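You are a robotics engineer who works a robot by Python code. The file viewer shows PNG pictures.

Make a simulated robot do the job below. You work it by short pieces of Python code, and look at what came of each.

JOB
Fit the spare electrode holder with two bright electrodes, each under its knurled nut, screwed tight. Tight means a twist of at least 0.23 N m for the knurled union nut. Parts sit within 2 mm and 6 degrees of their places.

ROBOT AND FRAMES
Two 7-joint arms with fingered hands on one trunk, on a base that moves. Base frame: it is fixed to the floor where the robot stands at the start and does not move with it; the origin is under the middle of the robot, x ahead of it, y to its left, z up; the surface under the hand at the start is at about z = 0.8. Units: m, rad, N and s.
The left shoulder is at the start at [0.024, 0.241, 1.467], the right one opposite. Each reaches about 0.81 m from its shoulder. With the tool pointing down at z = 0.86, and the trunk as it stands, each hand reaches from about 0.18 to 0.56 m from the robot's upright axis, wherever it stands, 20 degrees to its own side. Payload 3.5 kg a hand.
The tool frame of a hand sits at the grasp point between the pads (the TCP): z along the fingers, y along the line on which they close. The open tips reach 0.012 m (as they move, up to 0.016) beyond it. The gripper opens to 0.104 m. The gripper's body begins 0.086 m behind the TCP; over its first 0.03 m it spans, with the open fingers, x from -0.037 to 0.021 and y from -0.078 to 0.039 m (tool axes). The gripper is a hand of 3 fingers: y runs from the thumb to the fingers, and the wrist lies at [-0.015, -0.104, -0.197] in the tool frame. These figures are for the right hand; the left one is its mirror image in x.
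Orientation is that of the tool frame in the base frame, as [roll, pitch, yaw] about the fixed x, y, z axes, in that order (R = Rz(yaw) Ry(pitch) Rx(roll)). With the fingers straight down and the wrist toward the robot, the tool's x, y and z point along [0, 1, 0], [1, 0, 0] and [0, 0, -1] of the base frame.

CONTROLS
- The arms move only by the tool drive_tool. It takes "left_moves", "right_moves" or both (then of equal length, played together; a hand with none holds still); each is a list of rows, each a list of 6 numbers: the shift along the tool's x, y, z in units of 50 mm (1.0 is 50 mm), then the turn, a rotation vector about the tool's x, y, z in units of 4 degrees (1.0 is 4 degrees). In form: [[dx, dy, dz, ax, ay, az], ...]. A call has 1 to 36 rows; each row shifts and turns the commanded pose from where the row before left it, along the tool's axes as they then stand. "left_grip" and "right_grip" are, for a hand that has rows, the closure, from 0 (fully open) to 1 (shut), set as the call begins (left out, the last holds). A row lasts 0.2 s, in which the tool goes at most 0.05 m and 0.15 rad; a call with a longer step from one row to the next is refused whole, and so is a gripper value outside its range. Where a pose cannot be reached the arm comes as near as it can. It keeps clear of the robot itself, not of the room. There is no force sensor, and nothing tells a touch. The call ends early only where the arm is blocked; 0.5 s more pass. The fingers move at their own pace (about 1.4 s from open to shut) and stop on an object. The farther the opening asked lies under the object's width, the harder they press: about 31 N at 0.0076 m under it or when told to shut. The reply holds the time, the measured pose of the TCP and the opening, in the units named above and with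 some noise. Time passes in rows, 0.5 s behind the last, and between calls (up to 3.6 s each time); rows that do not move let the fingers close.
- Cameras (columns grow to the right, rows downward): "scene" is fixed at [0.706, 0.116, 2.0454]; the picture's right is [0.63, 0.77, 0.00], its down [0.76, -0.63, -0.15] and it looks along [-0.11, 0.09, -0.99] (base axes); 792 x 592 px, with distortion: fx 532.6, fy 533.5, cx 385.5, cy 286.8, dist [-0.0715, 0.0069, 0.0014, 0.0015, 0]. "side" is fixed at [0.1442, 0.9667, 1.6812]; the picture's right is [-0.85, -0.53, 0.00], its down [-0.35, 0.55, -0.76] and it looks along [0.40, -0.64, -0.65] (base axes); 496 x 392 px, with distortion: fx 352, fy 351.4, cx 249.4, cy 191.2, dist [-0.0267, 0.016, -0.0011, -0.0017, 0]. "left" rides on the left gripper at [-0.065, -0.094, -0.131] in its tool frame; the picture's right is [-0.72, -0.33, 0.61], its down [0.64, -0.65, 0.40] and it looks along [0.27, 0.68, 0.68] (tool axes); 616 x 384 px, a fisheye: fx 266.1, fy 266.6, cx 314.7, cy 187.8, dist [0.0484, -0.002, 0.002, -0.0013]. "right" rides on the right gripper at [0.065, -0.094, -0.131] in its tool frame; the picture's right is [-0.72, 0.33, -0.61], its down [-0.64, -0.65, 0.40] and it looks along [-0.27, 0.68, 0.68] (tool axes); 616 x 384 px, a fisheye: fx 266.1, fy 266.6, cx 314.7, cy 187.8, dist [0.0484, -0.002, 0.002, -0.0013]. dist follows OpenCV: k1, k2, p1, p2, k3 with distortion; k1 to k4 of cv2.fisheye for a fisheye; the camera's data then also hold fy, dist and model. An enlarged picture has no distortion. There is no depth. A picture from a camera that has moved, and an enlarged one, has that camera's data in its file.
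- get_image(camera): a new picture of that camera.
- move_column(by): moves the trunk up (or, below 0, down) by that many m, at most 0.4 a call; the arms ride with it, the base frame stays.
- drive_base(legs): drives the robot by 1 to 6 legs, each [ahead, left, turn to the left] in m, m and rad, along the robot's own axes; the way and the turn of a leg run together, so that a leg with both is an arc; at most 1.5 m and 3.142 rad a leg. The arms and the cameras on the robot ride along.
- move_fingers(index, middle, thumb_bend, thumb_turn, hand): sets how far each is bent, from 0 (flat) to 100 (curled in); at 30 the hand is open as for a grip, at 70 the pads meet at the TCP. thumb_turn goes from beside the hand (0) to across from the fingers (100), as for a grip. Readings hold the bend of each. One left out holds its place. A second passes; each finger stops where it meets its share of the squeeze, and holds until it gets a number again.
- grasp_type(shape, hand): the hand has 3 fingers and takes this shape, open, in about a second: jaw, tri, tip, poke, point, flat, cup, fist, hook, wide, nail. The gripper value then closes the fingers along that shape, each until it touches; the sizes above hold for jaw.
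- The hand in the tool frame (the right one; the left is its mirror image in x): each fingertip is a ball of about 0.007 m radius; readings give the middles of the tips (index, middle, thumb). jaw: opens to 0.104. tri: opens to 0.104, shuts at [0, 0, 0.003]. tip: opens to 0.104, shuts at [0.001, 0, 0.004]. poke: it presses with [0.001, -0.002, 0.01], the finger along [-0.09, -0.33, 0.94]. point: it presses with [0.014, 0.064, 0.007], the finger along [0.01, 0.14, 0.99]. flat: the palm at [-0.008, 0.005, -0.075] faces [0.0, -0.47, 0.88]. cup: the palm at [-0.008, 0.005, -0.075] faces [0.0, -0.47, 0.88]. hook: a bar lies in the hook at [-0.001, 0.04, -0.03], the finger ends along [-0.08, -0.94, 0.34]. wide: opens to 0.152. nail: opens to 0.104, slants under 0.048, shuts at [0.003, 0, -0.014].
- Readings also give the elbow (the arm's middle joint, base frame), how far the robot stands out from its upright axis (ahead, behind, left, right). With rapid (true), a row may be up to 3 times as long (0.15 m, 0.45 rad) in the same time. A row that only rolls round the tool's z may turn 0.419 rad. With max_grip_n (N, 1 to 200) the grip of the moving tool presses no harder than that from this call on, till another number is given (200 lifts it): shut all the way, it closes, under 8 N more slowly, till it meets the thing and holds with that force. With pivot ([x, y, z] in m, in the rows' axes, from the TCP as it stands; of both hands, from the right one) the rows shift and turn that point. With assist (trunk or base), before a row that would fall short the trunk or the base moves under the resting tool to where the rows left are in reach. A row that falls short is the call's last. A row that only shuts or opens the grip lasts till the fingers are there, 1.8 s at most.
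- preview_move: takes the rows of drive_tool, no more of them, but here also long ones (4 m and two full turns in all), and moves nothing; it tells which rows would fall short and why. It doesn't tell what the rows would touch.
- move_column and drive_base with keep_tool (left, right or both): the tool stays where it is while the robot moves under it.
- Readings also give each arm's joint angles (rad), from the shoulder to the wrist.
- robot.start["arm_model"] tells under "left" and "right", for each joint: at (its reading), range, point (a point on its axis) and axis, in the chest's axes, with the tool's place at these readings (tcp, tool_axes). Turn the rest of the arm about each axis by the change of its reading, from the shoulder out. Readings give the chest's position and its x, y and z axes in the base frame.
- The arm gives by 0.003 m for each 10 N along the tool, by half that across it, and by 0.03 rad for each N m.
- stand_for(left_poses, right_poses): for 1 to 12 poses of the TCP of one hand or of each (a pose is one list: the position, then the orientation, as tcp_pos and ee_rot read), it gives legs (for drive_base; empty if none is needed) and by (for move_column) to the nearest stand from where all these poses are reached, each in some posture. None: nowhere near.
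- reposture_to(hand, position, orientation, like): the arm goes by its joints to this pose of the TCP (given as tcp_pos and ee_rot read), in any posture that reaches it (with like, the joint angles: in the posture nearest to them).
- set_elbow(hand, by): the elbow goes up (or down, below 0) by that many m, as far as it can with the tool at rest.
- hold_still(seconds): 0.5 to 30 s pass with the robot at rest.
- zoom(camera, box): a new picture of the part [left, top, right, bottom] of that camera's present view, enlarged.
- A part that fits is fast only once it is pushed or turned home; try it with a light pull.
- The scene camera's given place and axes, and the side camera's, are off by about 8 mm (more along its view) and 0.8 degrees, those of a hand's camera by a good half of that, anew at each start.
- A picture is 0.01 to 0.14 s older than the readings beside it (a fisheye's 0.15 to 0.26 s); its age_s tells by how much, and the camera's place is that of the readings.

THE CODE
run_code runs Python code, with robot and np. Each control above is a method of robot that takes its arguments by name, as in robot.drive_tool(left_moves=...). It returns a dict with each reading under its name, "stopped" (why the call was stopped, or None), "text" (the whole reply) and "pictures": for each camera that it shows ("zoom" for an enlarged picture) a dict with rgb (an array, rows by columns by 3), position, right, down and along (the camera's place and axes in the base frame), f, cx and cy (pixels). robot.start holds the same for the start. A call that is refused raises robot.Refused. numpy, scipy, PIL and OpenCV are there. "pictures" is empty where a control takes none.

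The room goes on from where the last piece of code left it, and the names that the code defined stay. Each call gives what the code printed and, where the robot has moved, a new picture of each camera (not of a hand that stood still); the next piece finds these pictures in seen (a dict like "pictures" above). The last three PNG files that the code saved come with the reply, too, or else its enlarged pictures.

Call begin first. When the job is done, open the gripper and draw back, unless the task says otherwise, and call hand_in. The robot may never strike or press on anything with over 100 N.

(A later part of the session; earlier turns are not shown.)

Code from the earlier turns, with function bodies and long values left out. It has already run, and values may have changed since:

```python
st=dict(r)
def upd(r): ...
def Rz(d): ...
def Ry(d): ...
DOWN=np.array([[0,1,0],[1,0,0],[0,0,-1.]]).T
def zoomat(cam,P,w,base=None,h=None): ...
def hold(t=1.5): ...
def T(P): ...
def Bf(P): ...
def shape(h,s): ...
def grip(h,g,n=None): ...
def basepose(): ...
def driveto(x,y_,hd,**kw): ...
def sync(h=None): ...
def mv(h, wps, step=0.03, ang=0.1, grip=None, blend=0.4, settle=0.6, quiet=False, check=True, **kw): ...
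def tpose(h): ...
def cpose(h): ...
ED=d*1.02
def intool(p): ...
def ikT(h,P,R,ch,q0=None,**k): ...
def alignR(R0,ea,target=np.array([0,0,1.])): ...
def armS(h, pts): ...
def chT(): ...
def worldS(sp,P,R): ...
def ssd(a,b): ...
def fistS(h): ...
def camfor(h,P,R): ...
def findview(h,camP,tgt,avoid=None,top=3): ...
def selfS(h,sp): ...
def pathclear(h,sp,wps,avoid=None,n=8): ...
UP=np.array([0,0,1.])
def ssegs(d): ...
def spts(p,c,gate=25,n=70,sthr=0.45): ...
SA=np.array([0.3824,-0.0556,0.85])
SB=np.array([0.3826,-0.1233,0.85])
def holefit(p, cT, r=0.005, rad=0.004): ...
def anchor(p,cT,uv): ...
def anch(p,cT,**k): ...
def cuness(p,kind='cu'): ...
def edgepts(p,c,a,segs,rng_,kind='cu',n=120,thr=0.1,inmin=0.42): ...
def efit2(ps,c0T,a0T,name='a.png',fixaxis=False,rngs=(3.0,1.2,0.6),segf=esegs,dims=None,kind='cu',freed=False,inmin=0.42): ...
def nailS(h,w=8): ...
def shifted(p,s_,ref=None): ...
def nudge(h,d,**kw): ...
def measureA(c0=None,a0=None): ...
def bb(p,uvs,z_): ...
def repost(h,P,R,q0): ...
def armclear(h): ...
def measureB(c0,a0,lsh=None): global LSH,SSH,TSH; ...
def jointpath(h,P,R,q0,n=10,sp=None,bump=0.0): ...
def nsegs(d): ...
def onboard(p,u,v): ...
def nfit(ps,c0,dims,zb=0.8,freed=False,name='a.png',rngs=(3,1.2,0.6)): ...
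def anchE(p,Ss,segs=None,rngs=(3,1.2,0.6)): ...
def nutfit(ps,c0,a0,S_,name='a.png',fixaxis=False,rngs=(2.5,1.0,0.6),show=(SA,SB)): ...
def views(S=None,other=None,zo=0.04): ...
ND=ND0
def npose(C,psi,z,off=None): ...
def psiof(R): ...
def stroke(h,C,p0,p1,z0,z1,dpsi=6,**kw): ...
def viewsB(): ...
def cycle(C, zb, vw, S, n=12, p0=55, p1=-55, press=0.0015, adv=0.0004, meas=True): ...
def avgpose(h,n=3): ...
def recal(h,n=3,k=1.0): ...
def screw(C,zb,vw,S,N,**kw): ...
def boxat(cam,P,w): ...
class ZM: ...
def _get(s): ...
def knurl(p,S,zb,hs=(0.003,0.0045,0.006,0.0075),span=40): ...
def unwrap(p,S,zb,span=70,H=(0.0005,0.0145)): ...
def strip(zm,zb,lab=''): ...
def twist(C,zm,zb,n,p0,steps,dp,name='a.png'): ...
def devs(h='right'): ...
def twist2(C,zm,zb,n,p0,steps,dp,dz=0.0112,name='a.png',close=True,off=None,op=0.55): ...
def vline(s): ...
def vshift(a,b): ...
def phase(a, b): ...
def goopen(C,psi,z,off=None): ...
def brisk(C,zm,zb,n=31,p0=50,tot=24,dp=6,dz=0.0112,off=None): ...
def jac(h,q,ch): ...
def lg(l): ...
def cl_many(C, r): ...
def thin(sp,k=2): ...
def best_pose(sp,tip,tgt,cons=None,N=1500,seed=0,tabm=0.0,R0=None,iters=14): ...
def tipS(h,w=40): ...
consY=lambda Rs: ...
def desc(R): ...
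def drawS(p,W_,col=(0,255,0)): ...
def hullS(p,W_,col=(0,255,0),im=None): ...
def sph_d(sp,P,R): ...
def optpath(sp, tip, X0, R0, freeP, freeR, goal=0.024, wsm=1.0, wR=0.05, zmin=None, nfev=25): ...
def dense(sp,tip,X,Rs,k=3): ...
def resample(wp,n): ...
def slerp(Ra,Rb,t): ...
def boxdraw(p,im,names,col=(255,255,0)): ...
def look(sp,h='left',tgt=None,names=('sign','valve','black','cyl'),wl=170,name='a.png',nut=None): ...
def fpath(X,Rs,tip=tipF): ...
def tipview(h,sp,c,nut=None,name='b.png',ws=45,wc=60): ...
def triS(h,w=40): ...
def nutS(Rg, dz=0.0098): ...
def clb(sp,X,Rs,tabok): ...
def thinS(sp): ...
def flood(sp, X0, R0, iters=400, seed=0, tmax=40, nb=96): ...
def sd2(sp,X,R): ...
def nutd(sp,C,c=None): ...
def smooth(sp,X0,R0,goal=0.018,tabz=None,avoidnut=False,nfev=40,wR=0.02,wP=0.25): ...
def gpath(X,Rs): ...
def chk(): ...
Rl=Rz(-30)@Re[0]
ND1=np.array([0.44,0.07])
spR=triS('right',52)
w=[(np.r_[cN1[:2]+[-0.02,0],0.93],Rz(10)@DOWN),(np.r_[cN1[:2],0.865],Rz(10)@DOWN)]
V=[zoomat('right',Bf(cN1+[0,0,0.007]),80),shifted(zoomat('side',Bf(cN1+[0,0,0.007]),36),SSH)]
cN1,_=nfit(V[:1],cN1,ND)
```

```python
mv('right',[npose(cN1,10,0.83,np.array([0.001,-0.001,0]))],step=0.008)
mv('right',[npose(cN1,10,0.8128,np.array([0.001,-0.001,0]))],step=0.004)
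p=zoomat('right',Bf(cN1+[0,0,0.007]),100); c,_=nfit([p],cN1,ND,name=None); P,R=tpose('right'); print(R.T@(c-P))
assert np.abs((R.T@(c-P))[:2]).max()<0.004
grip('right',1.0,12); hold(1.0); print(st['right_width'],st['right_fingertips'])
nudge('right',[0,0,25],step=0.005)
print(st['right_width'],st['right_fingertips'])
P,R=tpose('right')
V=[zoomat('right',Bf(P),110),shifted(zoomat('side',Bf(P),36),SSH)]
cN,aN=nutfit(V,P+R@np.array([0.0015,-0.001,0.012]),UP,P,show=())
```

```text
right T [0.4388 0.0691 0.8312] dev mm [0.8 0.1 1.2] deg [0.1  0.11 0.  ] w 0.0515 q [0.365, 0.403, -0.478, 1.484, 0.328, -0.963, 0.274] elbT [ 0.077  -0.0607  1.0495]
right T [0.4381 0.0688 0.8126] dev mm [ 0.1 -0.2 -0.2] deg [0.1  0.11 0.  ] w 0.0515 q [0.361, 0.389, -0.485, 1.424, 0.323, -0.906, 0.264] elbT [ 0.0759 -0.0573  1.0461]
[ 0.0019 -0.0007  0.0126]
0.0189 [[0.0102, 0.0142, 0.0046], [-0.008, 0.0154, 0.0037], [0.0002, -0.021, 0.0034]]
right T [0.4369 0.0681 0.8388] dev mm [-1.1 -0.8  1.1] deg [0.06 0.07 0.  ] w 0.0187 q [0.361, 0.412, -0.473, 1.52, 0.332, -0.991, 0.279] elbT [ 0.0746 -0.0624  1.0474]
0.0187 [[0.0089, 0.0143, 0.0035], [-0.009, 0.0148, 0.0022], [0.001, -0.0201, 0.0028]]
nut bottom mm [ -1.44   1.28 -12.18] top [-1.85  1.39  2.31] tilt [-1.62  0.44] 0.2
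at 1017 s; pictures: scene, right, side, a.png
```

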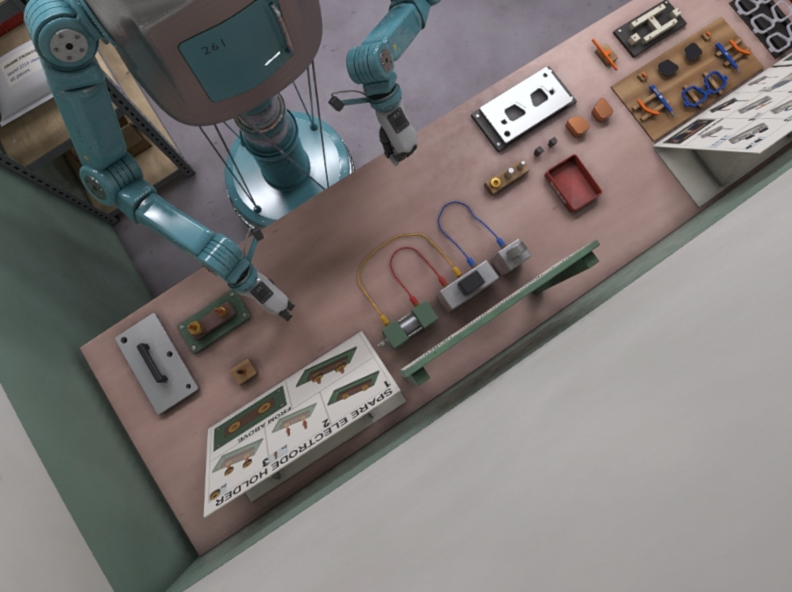

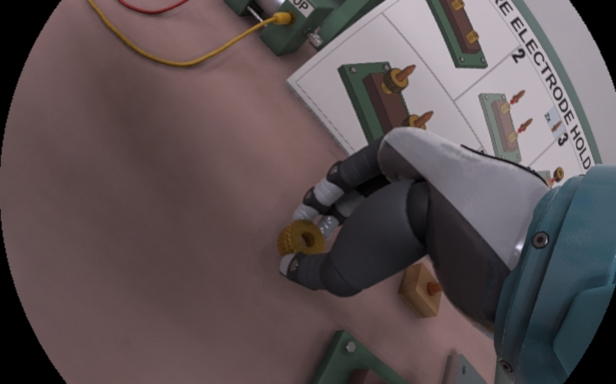

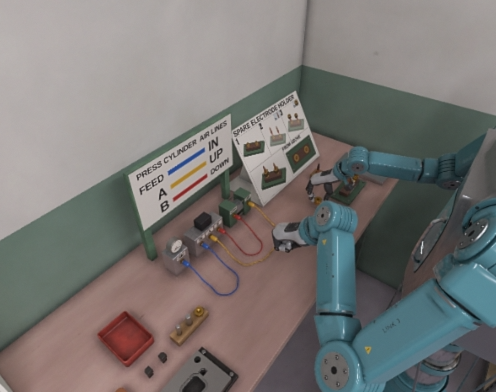

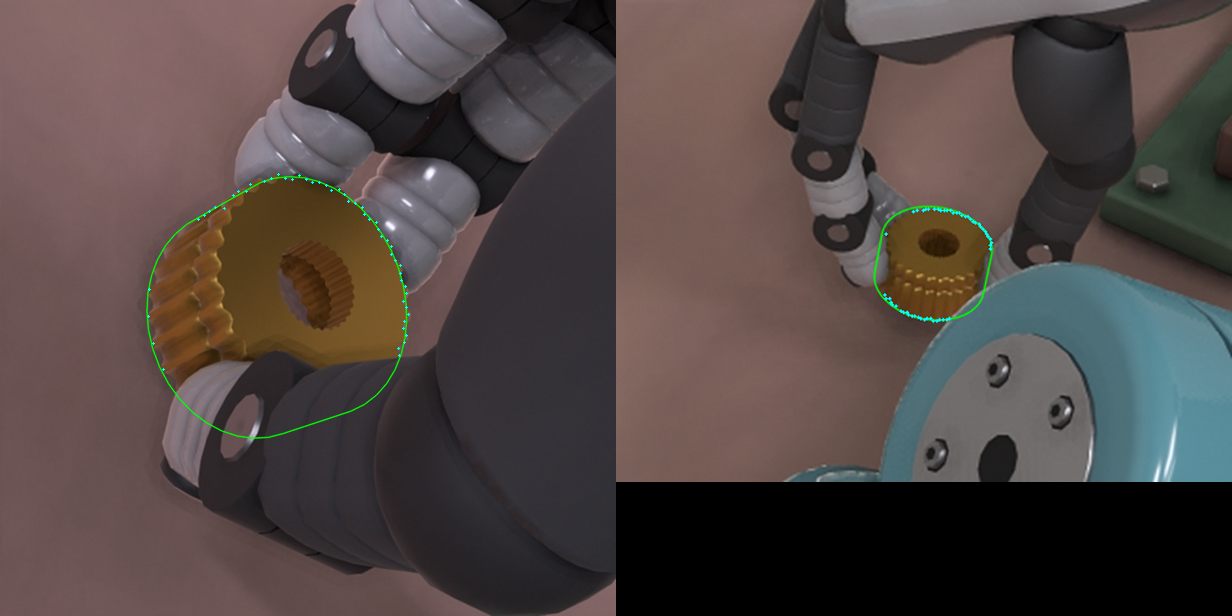

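```python
CA=SA[:2]+np.array([0.0001,0.0001])
mv('right',[(np.array([0.43,0.05,0.935]),Rz(20)@DOWN),npose(CA,50,0.925)],step=0.015)
def cylclear(W_,c,r,z0,z1):
    q=np.c_[np.hypot(W_[:,0]-c[0],W_[:,1]-c[1])-r,np.maximum(W_[:,2]-z1,z0-W_[:,2])]
    return (np.linalg.norm(np.maximum(q,0),axis=1)+np.minimum(q.max(1),0)-W_[:,3]).min()
Pobs,Robs=np.array([0.356,0.172,0.862]),Rz(-38)@Ry(-35)@DOWN
WL=worldS(fistS('left'),Pobs,Robs)
for psi in (60,55,50,-40,-45,-50,-55):
    W_=worldS(triS('right',46),*npose(CA,psi,0.855))
    print(psi,round(1000*cylclear(W_,SB,0.0148,0.8435,0.858),1),round(1000*cylclear(W_,SB,0.005,0.85,0.896),1),round(1000*ssd(W_,WL)))
w=[(np.array([0.36,0.30,0.93]),Rz(-25)@Ry(-20)@DOWN),(Pobs,Robs)]
print(pathclear('left',fistS('left'),w,n=4,avoid=selfS('right',spR)))
mv('left',w,step=0.02)
def viewsA(zo):
    wl=anchE(zoomat('left',Bf(SA+[0,0,zo]),100),[SA])
    wr=anchE(zoomat('right',Bf(SA+[0,-0.015,zo]),150),[SA])
    ws=shifted(zoomat('side',Bf(SA+[0,0,zo+0.01]),40),SSH)
    return [wl,wr,ws]
V=viewsA(0.04); P,R=tpose('right')
cN,aN=nutfit(V,P+R@np.array([0.0016,-0.001,0.012]),UP,SA); print([np.round(T(v['shift'])*1000,1) for v in V[:2]])
```

```text
right T [ 0.383  -0.0569  0.9279] dev mm [-1.6 -1.   2.9] deg [-0.24 -0.32 -0.18] w 0.0185 q [0.346, 0.894, -0.319, 1.593, 1.342, -1.108, -0.744] elbT [ 0.0508 -0.1851  1.1302]
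60 17.8 25.0 157
55 20.5 28.2 159
50 23.3 31.5 162
-40 17.9 26.5 96
-45 13.9 22.2 95
-50 10.1 17.7 96
-55 6.5 13.1 99
[179, 169, 157, 144, 127, 109, 91, 73]
left T [0.3554 0.1694 0.8636] dev mm [-0.6 -2.6  1.6] deg [ 0.12  0.15 -0.07] w 0.0961 q [0.293, 0.089, -1.026, 1.431, -0.67, -0.387, 0.983] elbT [0.0545 0.5292 1.0209]
nut bottom mm [-0.61 -1.88 64.36] top [ 0.06 -2.54 78.83] tilt [ 2.68 -2.63] 0.14
[array([1.1, 0.5, 1.2]), array([-0.2,  0.3, -0. ])]
at 1026 s; pictures: scene, right, left, side, a.png
```

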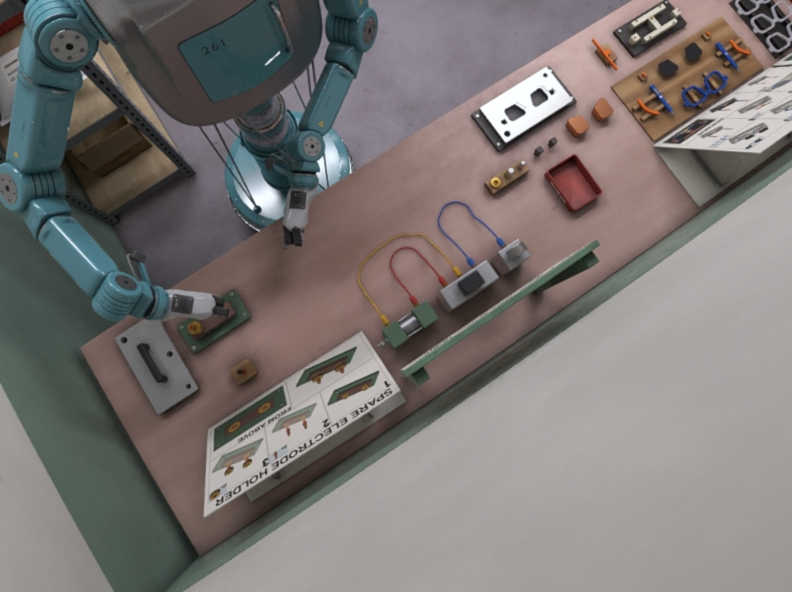

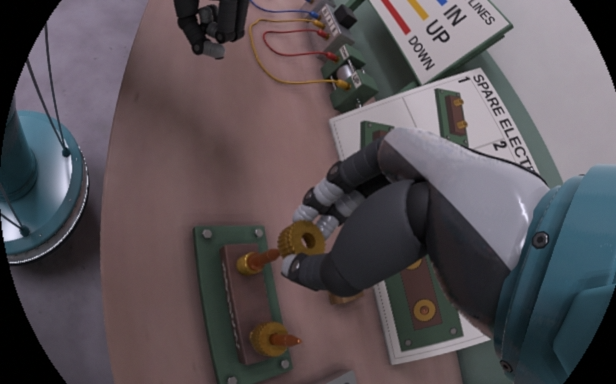

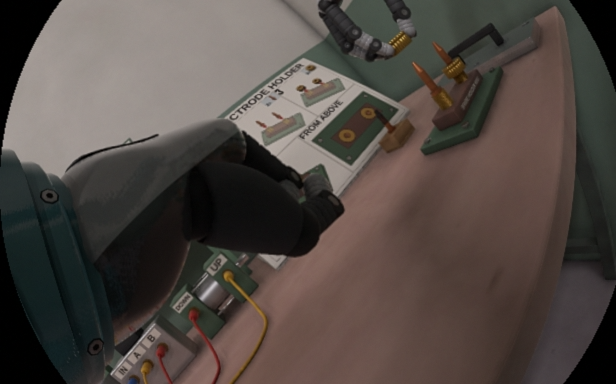

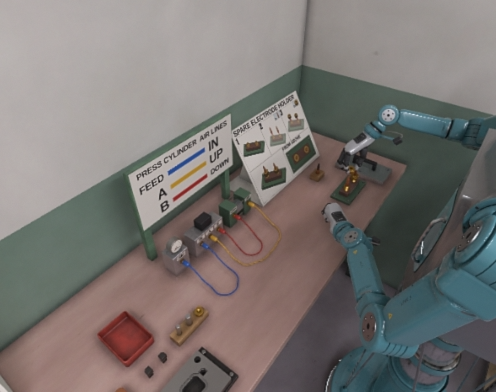

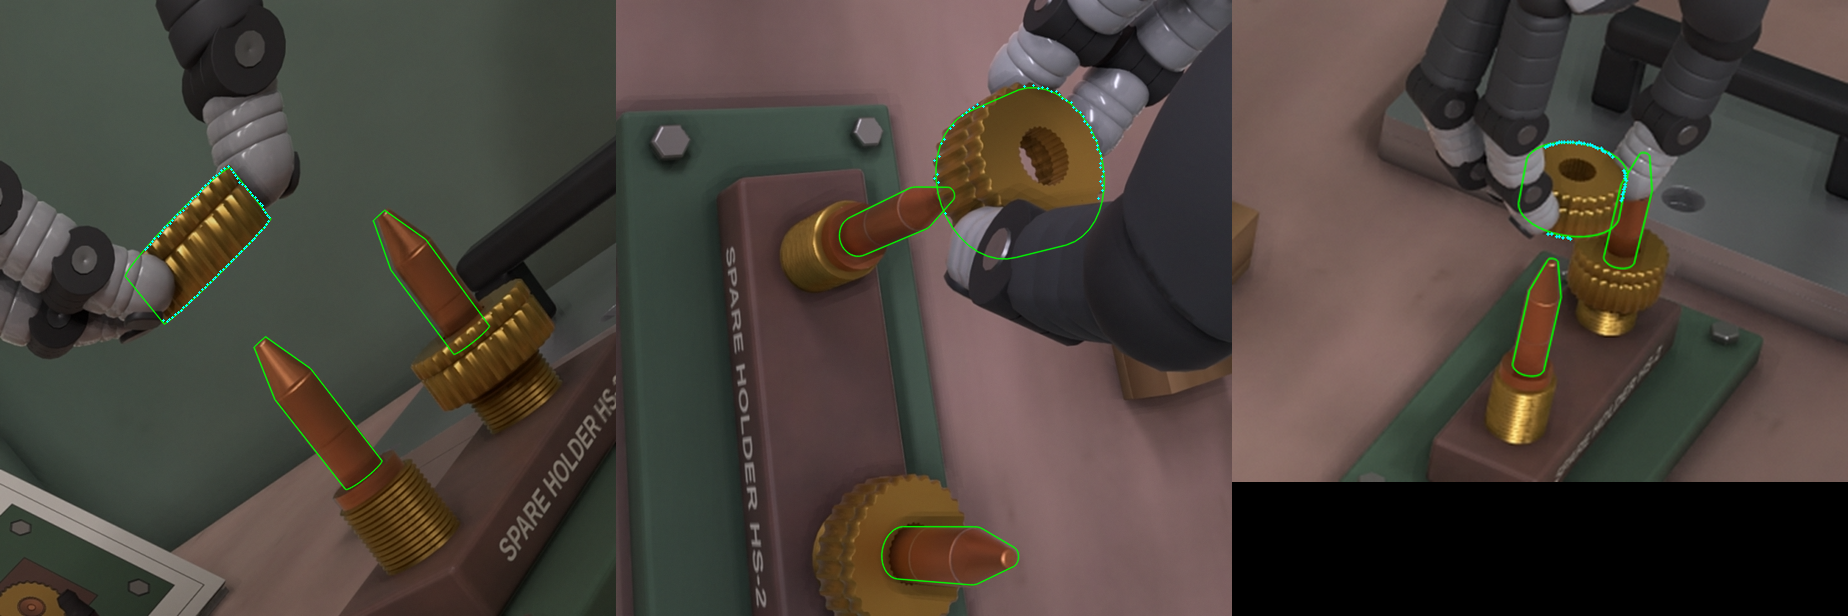

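```python
nudge('right',[0.3,1.8,-14]); nudge('right',[0,0,-14])
V=viewsA(0.035); P,R=tpose('right')
cN,aN=nutfit(V,np.r_[SA[:2],P[2]-0.0125],UP,SA); print([np.round(T(v['shift'])*1000,1) for v in V[:2]])
```

```text
right T [ 0.3838 -0.0536  0.9137] dev mm [-0.4  0.9  1.5] deg [-0.13 -0.28 -0.1 ] w 0.0179 q [0.339, 0.869, -0.333, 1.562, 1.328, -1.086, -0.768] elbT [ 0.0518 -0.1753  1.1215]
right T [ 0.3848 -0.0536  0.9001] dev mm [0.6 0.9 1.9] deg [-0.13 -0.28 -0.1 ] w 0.018 q [0.337, 0.846, -0.344, 1.522, 1.323, -1.065, -0.801] elbT [ 0.049  -0.1725  1.1179]
nut bottom mm [ 2.08 -1.43 36.35] top [ 1.67 -0.7  50.82] tilt [-1.63  2.89] 0.11
[array([1.3, 0.5, 1.8]), array([ 0.7, -1.2,  0.2])]
at 1030 s; pictures: scene, right, side, a.png
```

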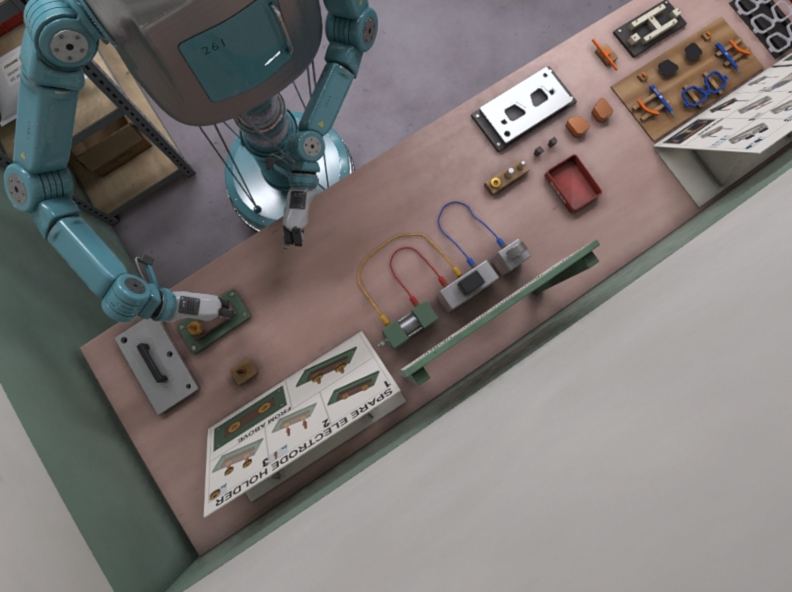

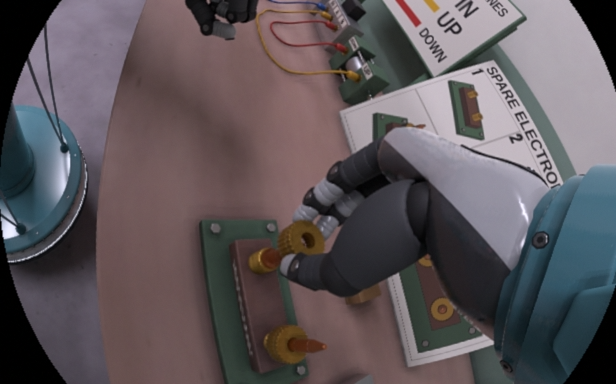

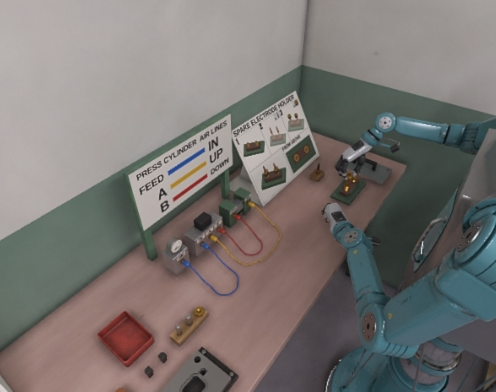

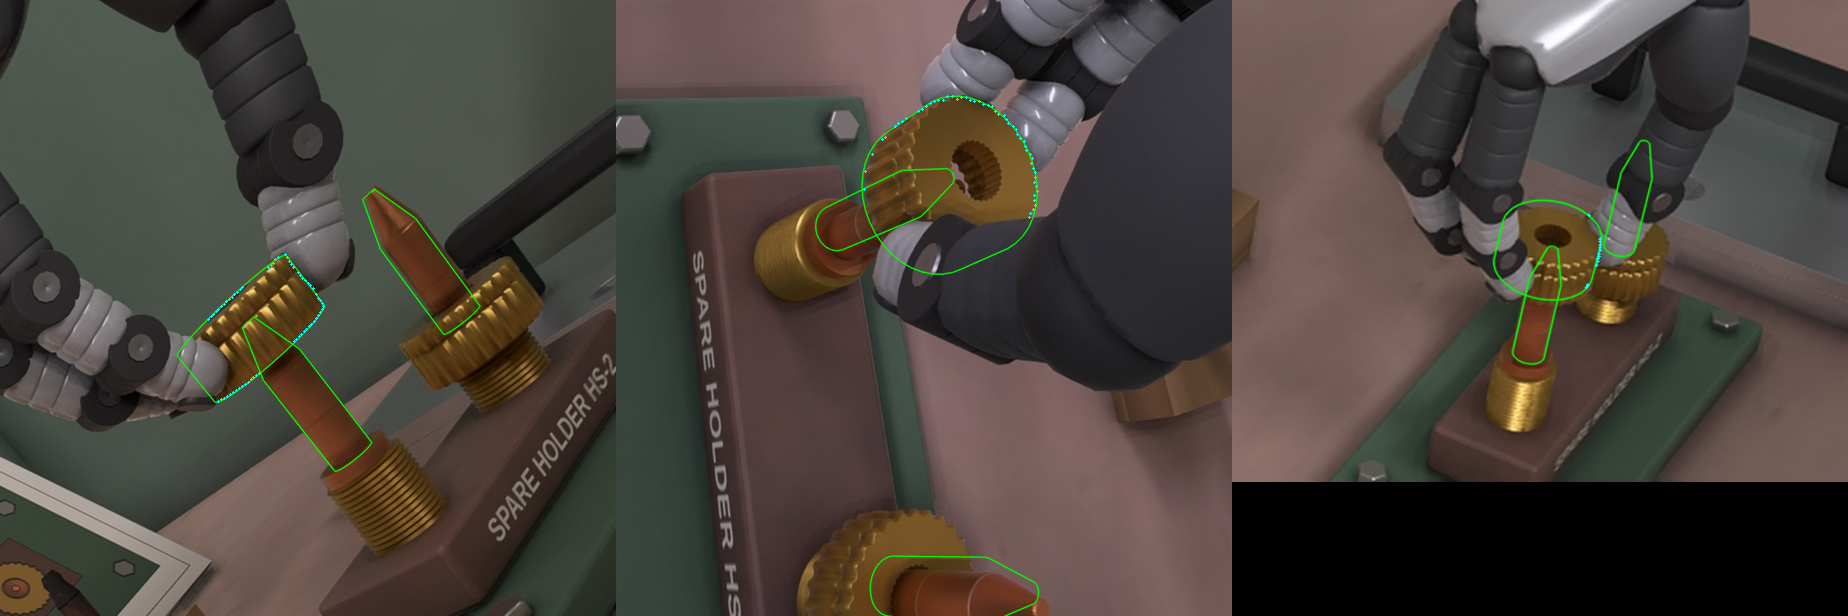

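```python
segT=[[(0.02,ED[4]),(ED[5],ED[4]),(ED[6],ED[7])]]
def viewsA(zo,anch_=None):
    wl=anchE(zoomat('left',Bf(SA+[0,0,zo]),100),[SA,SB] if anch_ is None else anch_)
    wr=anchE(zoomat('right',Bf(SA+[0,-0.028,zo]),170),[SB],segs=segT)
    ws=shifted(zoomat('side',Bf(SA+[0,0,zo+0.01]),40),SSH)
    return [wl,wr,ws]
V=viewsA(0.035); P,R=tpose('right')
cN,aN=nutfit(V,np.r_[SA[:2],P[2]-0.0128],UP,SA); print([np.round(T(v['shift'])*1000,1) for v in V[:2]])
cN,aN=nutfit(V,np.r_[SA[:2],P[2]-0.0128],UP,SA,fixaxis=True,name=None)
```

```text
nut bottom mm [ 0.94  1.17 36.02] top [ 0.47  1.72 50.51] tilt [-1.85  2.15] 0.15
[array([1.3, 0.5, 1.3]), array([-0. ,  1.4, -0.3])]
nut bottom mm [ 0.73  1.29 35.72] top [ 0.73  1.29 50.22] tilt [0. 0.] 0.24
at 1030 s; pictures: a.png
```

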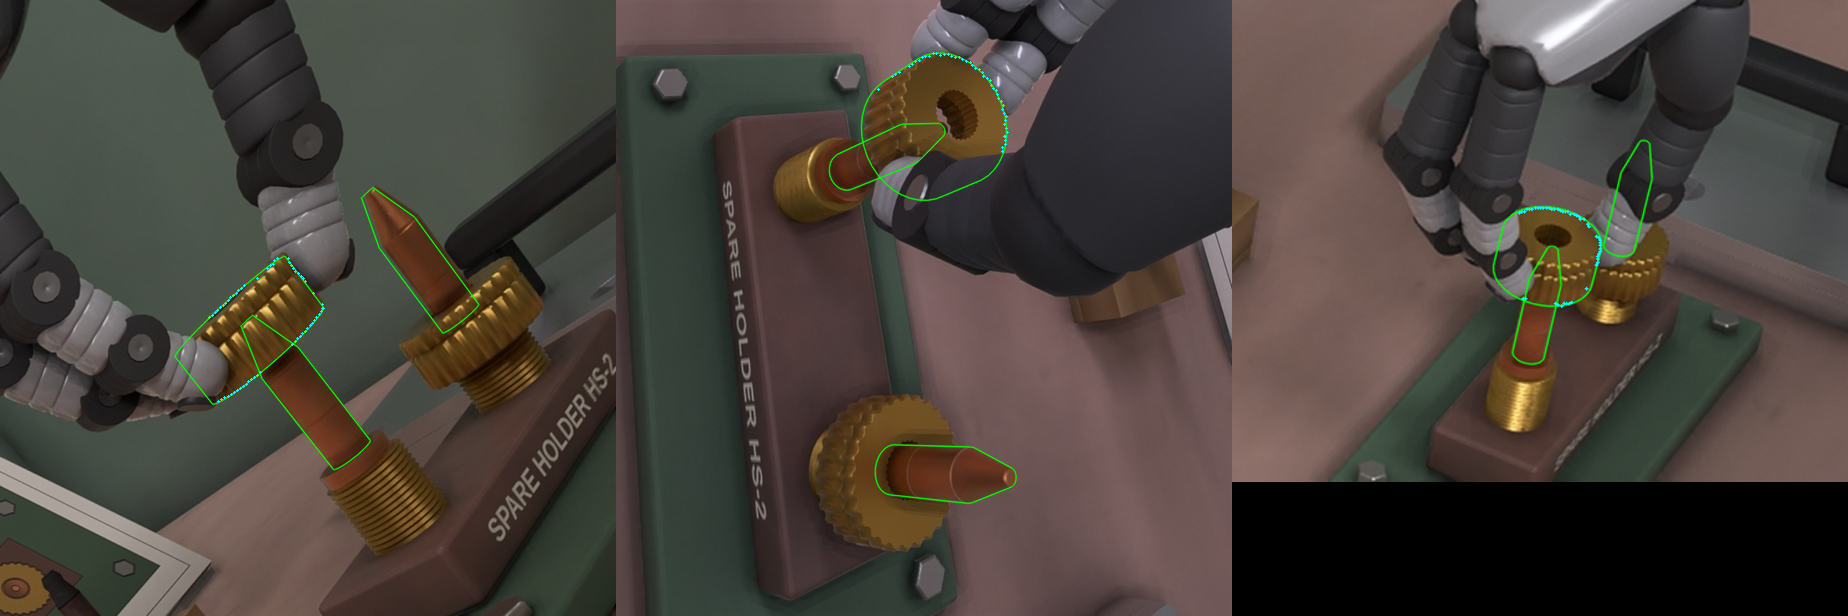

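```python
nudge('right',[-0.6,-1.3,-12],step=0.002)
V=viewsA(0.025); P,R=tpose('right')
cN,aN=nutfit(V,np.r_[SA[:2],P[2]-0.0135],UP,SA); print([np.round(T(v['shift'])*1000,1) for v in V[:2]])
```

```text
right T [ 0.3827 -0.0548  0.8852] dev mm [-0.9  1.  -1. ] deg [-0.13 -0.28 -0.1 ] w 0.018 q [0.325, 0.831, -0.349, 1.494, 1.321, -1.044, -0.831] elbT [ 0.0487 -0.1691  1.1161]
nut bottom mm [-0.29  0.23 22.2 ] top [-0.41  0.68 36.69] tilt [-0.48  1.77] 0.19
[array([1.9, 1. , 1.1]), array([1.6, 1.4, 0.7])]
at 1032 s; pictures: scene, right, side, a.png
```

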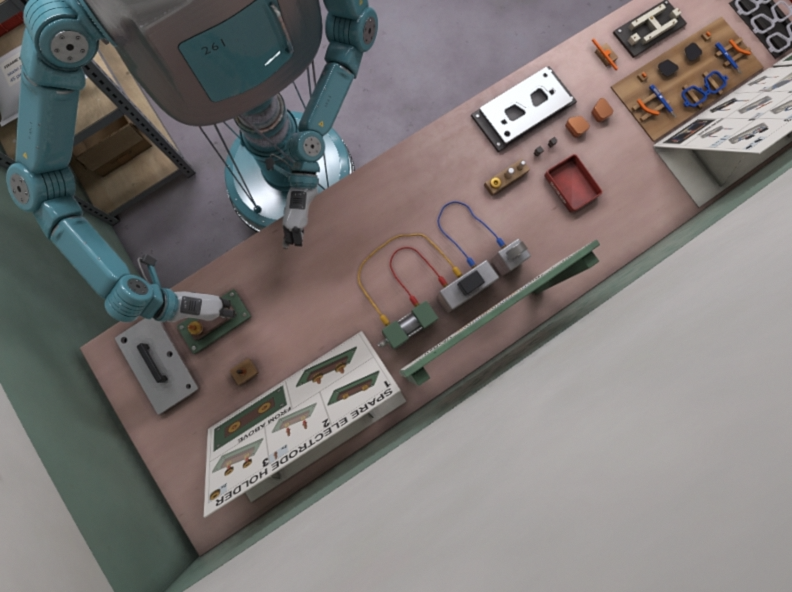

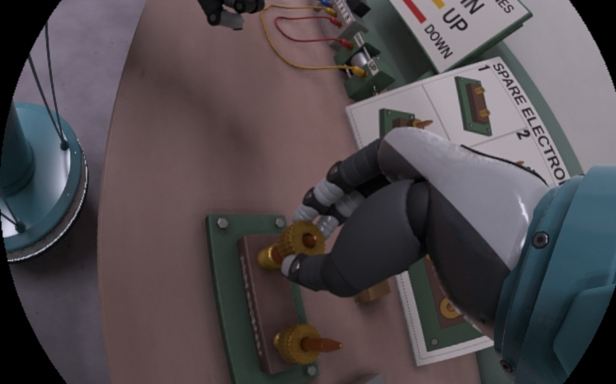

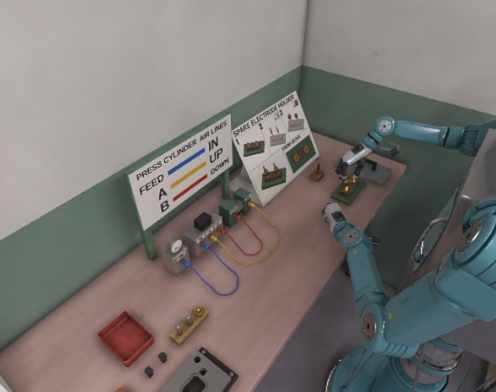

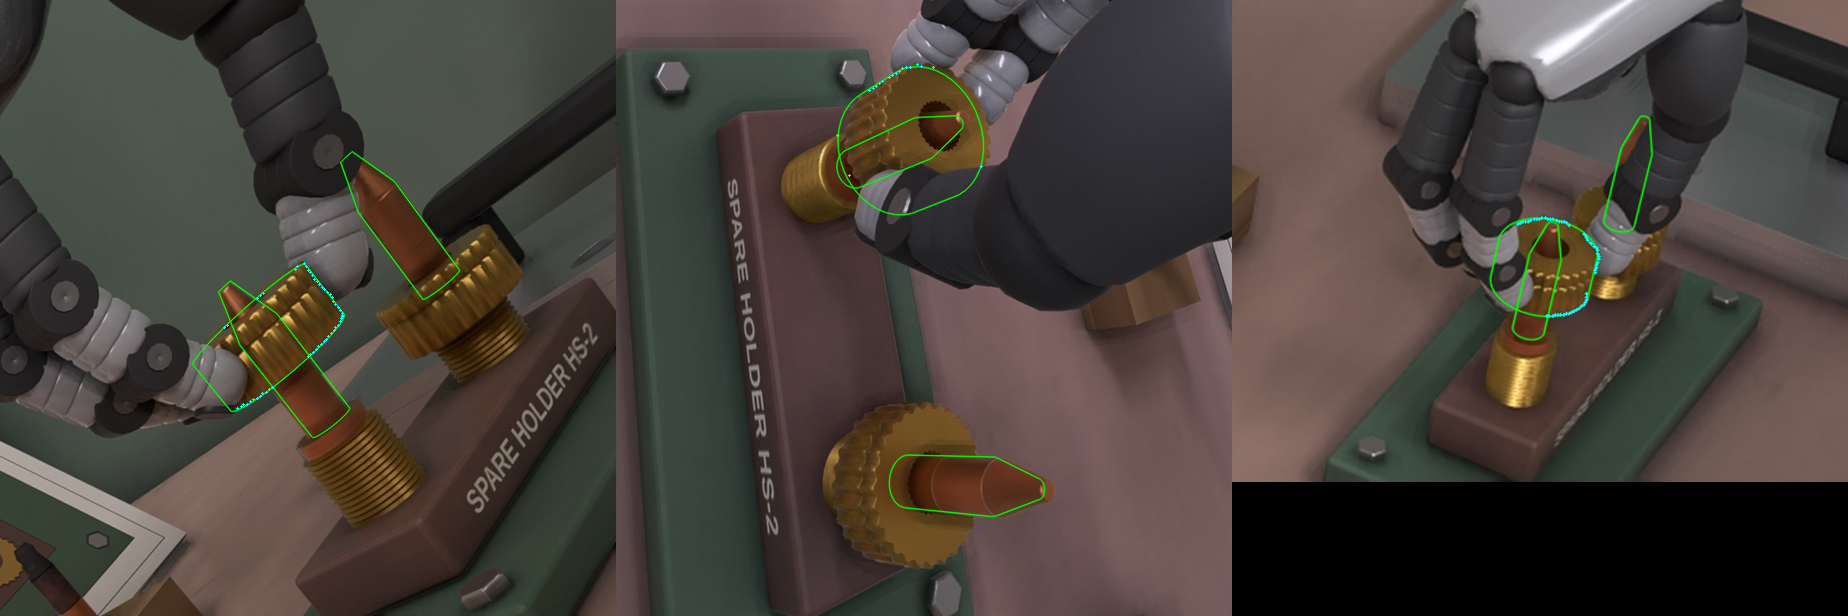

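```python
nudge('right',[0.2,-0.2,-10],step=0.002); nudge('right',[0,0,-9],step=0.002)
V=viewsA(0.012,[SA]); P,R=tpose('right')
cN,aN=nutfit(V,np.r_[SA[:2],P[2]-0.0135],UP,SA)
print(st['right_fingertips'],cpose('right')[0])
```

```text
right T [ 0.3839 -0.0542  0.8752] dev mm [ 0.   1.8 -1. ] deg [-0.13 -0.28 -0.1 ] w 0.018 q [0.328, 0.813, -0.356, 1.459, 1.319, -1.03, -0.859] elbT [ 0.0509 -0.1656  1.1103]
right T [ 0.3824 -0.0544  0.8647] dev mm [-1.4  1.6 -2.5] deg [-0.13 -0.28 -0.16] w 0.018 q [0.325, 0.799, -0.361, 1.436, 1.318, -1.016, -0.88] elbT [ 0.0495 -0.1656  1.1067]
nut bottom mm [-0.48  0.82  3.46] top [-0.77  1.41 17.94] tilt [-1.15  2.34] 0.18
[[0.0085, 0.0147, 0.0036], [-0.0091, 0.0159, 0.0039], [0.0003, -0.0204, 0.0023]] [ 0.3838 -0.056   0.8672]
at 1036 s; pictures: scene, right, side, a.png
```

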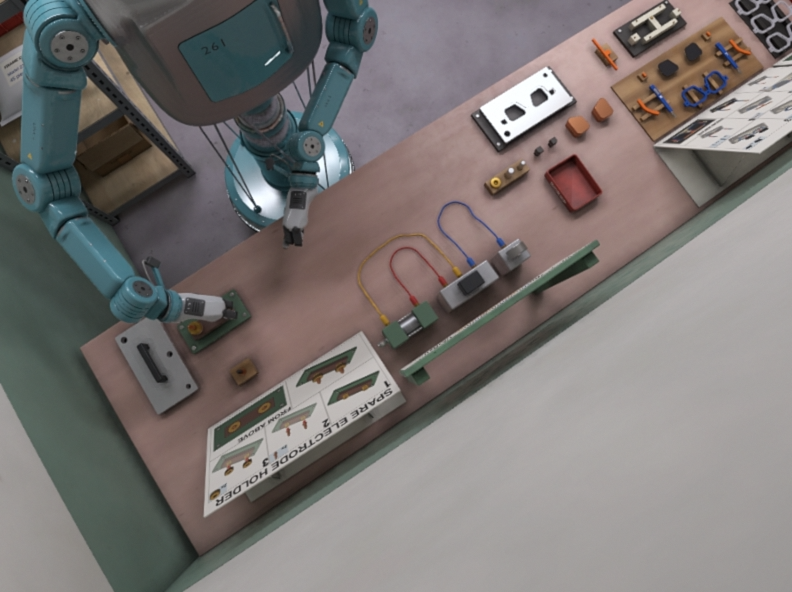

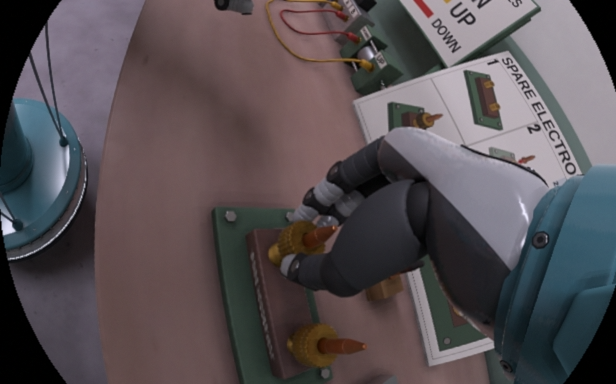

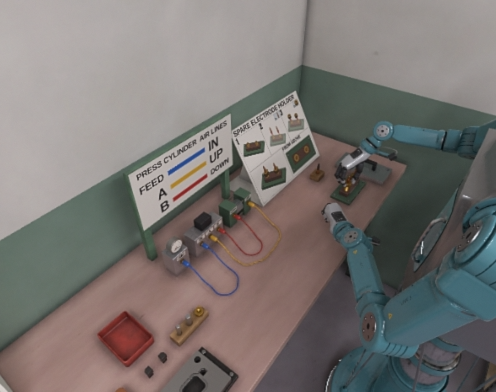

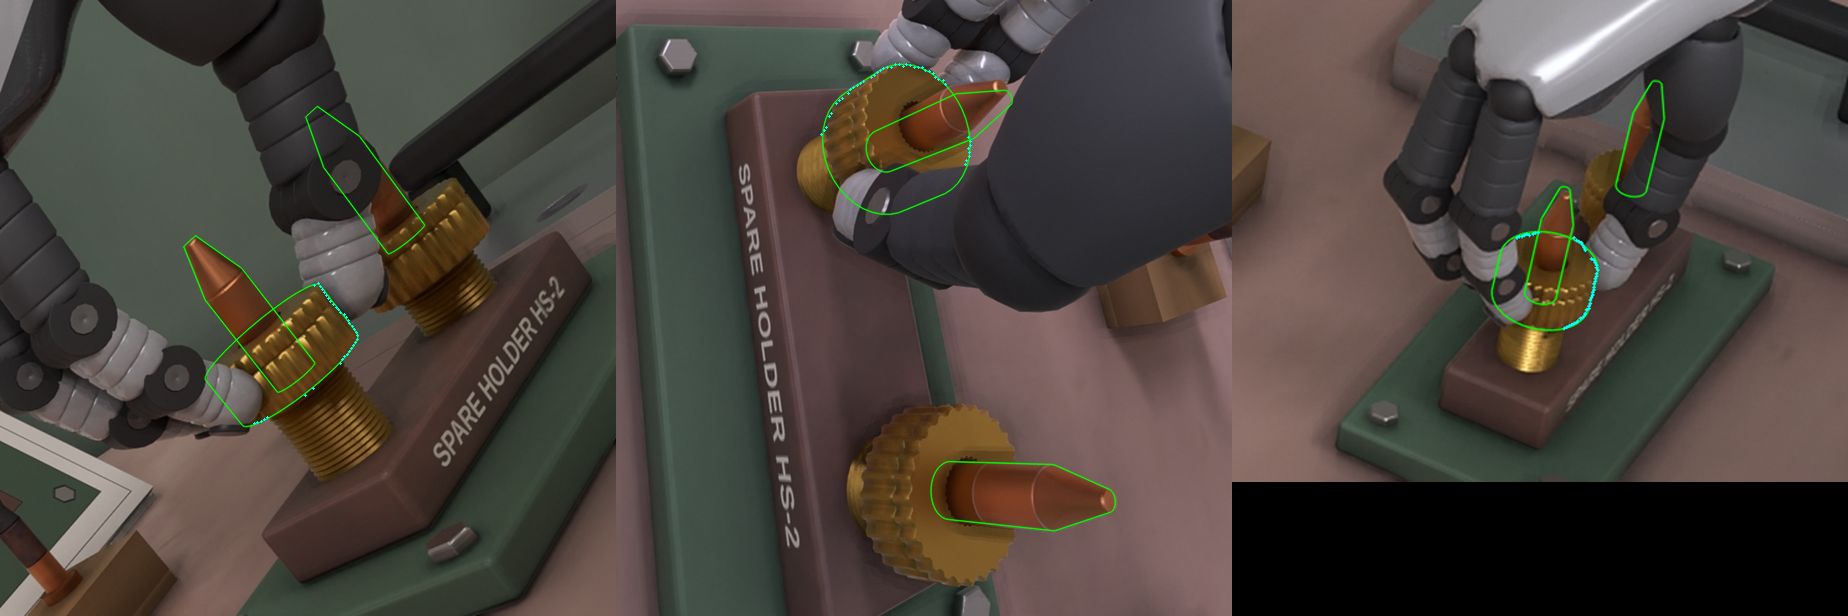

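```python
nudge('right',[0.5,-1.0,-2],step=0.001); nudge('right',[0,0,-4],step=0.001)
V=viewsA(0.01,[SA]); P,R=tpose('right')
cN,aN=nutfit(V,np.r_[SA[:2],0.8492],UP,SA)
print(st['right_fingertips'],cpose('right')[0],npose(CA,50,0.86)[0])
```

```text
right T [ 0.3836 -0.0561  0.8632] dev mm [-0.7  0.9 -2. ] deg [-0.13 -0.28 -0.16] w 0.018 q [0.326, 0.798, -0.361, 1.428, 1.323, -1.016, -0.888] elbT [ 0.0495 -0.1656  1.1067]
right T [ 0.3836 -0.0552  0.8622] dev mm [-0.7  1.8  1. ] deg [-0.04 -0.35 -0.16] w 0.0181 q [0.325, 0.792, -0.361, 1.419, 1.323, -1.011, -0.897] elbT [ 0.0516 -0.1608  1.1038]
nut bottom mm [ 0.76 -0.38 -0.76] top [ 0.91 -0.56 13.74] tilt [ 0.62 -0.7 ] 0.24
[[0.0084, 0.0136, 0.0038], [-0.0091, 0.0159, 0.0039], [0.0003, -0.0204, 0.0023]] [ 0.3843 -0.057   0.8612] [ 0.3845 -0.0559  0.86  ]
at 1040 s; pictures: scene, right, side, a.png
```

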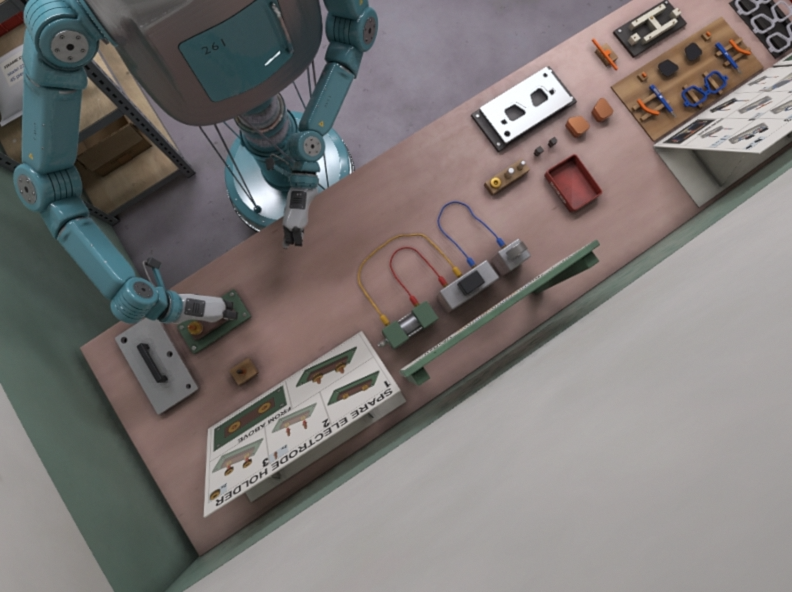

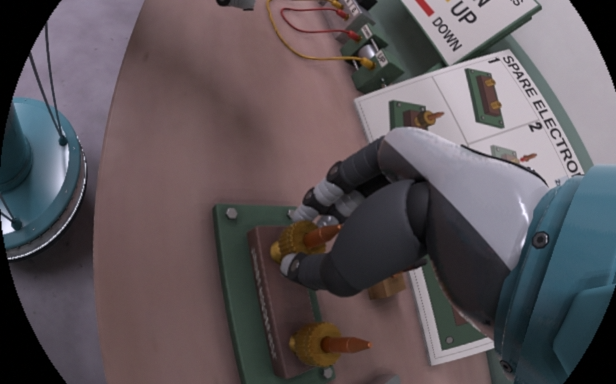

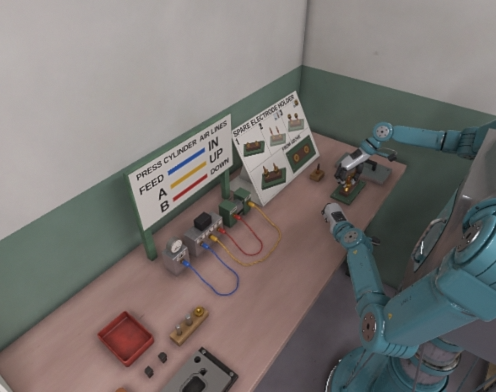

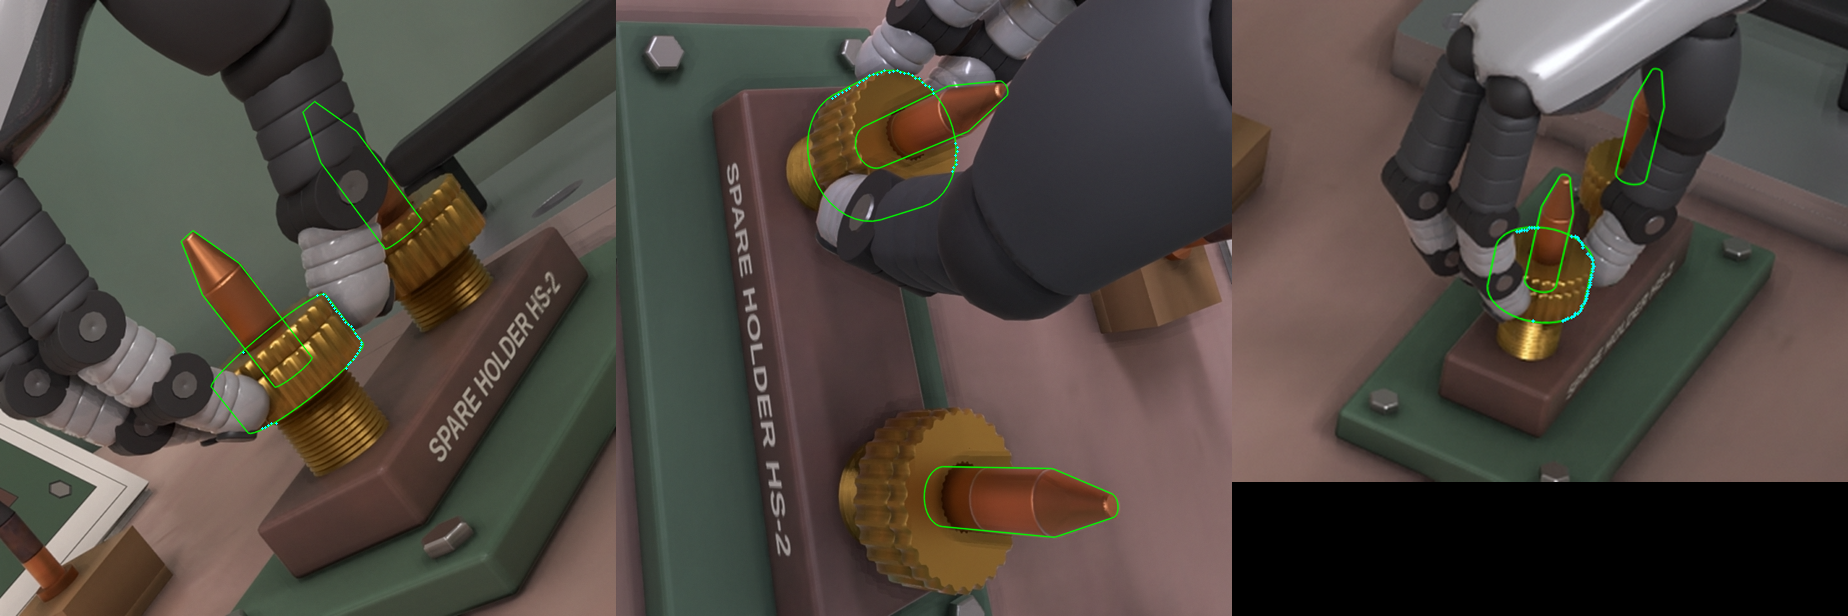

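```python
C1=CA+np.array([-0.0004,-0.001])
mv('right',[npose(C1,50,0.860)],blend=0,settle=0,quiet=True)
stroke('right',C1,50,-45,0.860,0.8597,dpsi=5)
mv('right',[npose(C1,-45,0.861)],blend=0,settle=0,quiet=True)
grip('right',0.55)
goopen(CA,58,0.8605)
zmA=ZM(SA,[SA]); za=zmA.z(SA[2]-0.001)
for k in range(2):
    cycle(CA,za[1],None,SA,p0=58,p1=-45,press=0.0015,adv=0.0004,meas=False); print(recal('right',1,0.7))
    za=zmA.z(za[1]-0.0003)
```

```text
right T [ 0.383  -0.0563  0.862 ] dev mm [1.5 2.2 2.3] deg [-0.19 -0.43  0.06] w 0.0182 q [0.148, 0.25, -0.099, 1.744, -0.25, -1.396, 0.913] elbT [ 0.0221 -0.0252  1.0205]
nut z mm [-0.75 -0.6 ]
end psi -45.0 dev [1.3 1.1 0.3] w 0.0178 tips [  9.4  15.   -8.8  15.4   1.2 -20.1] q [0.154, 0.284, -0.134, 1.737, -0.223, -1.403, 0.955]
(array([-0.2,  0.6,  0.6]), array([-0.37,  0.23,  0.08]))
nut z mm [-1.13 -1.  ]
end psi -45.12 dev [ 1.6 -0.6 -0.3] w 0.0181 tips [  9.   16.9  -8.8  14.8   1.1 -18.8] q [0.152, 0.325, -0.168, 1.744, -0.195, -1.408, 0.998]
(array([-1.1,  0.4, -0.8]), array([ 0.02, -0.15,  0.08]))
nut z mm [-1.54 -1.46]
at 1078 s; pictures: scene, right, side, a.png
```

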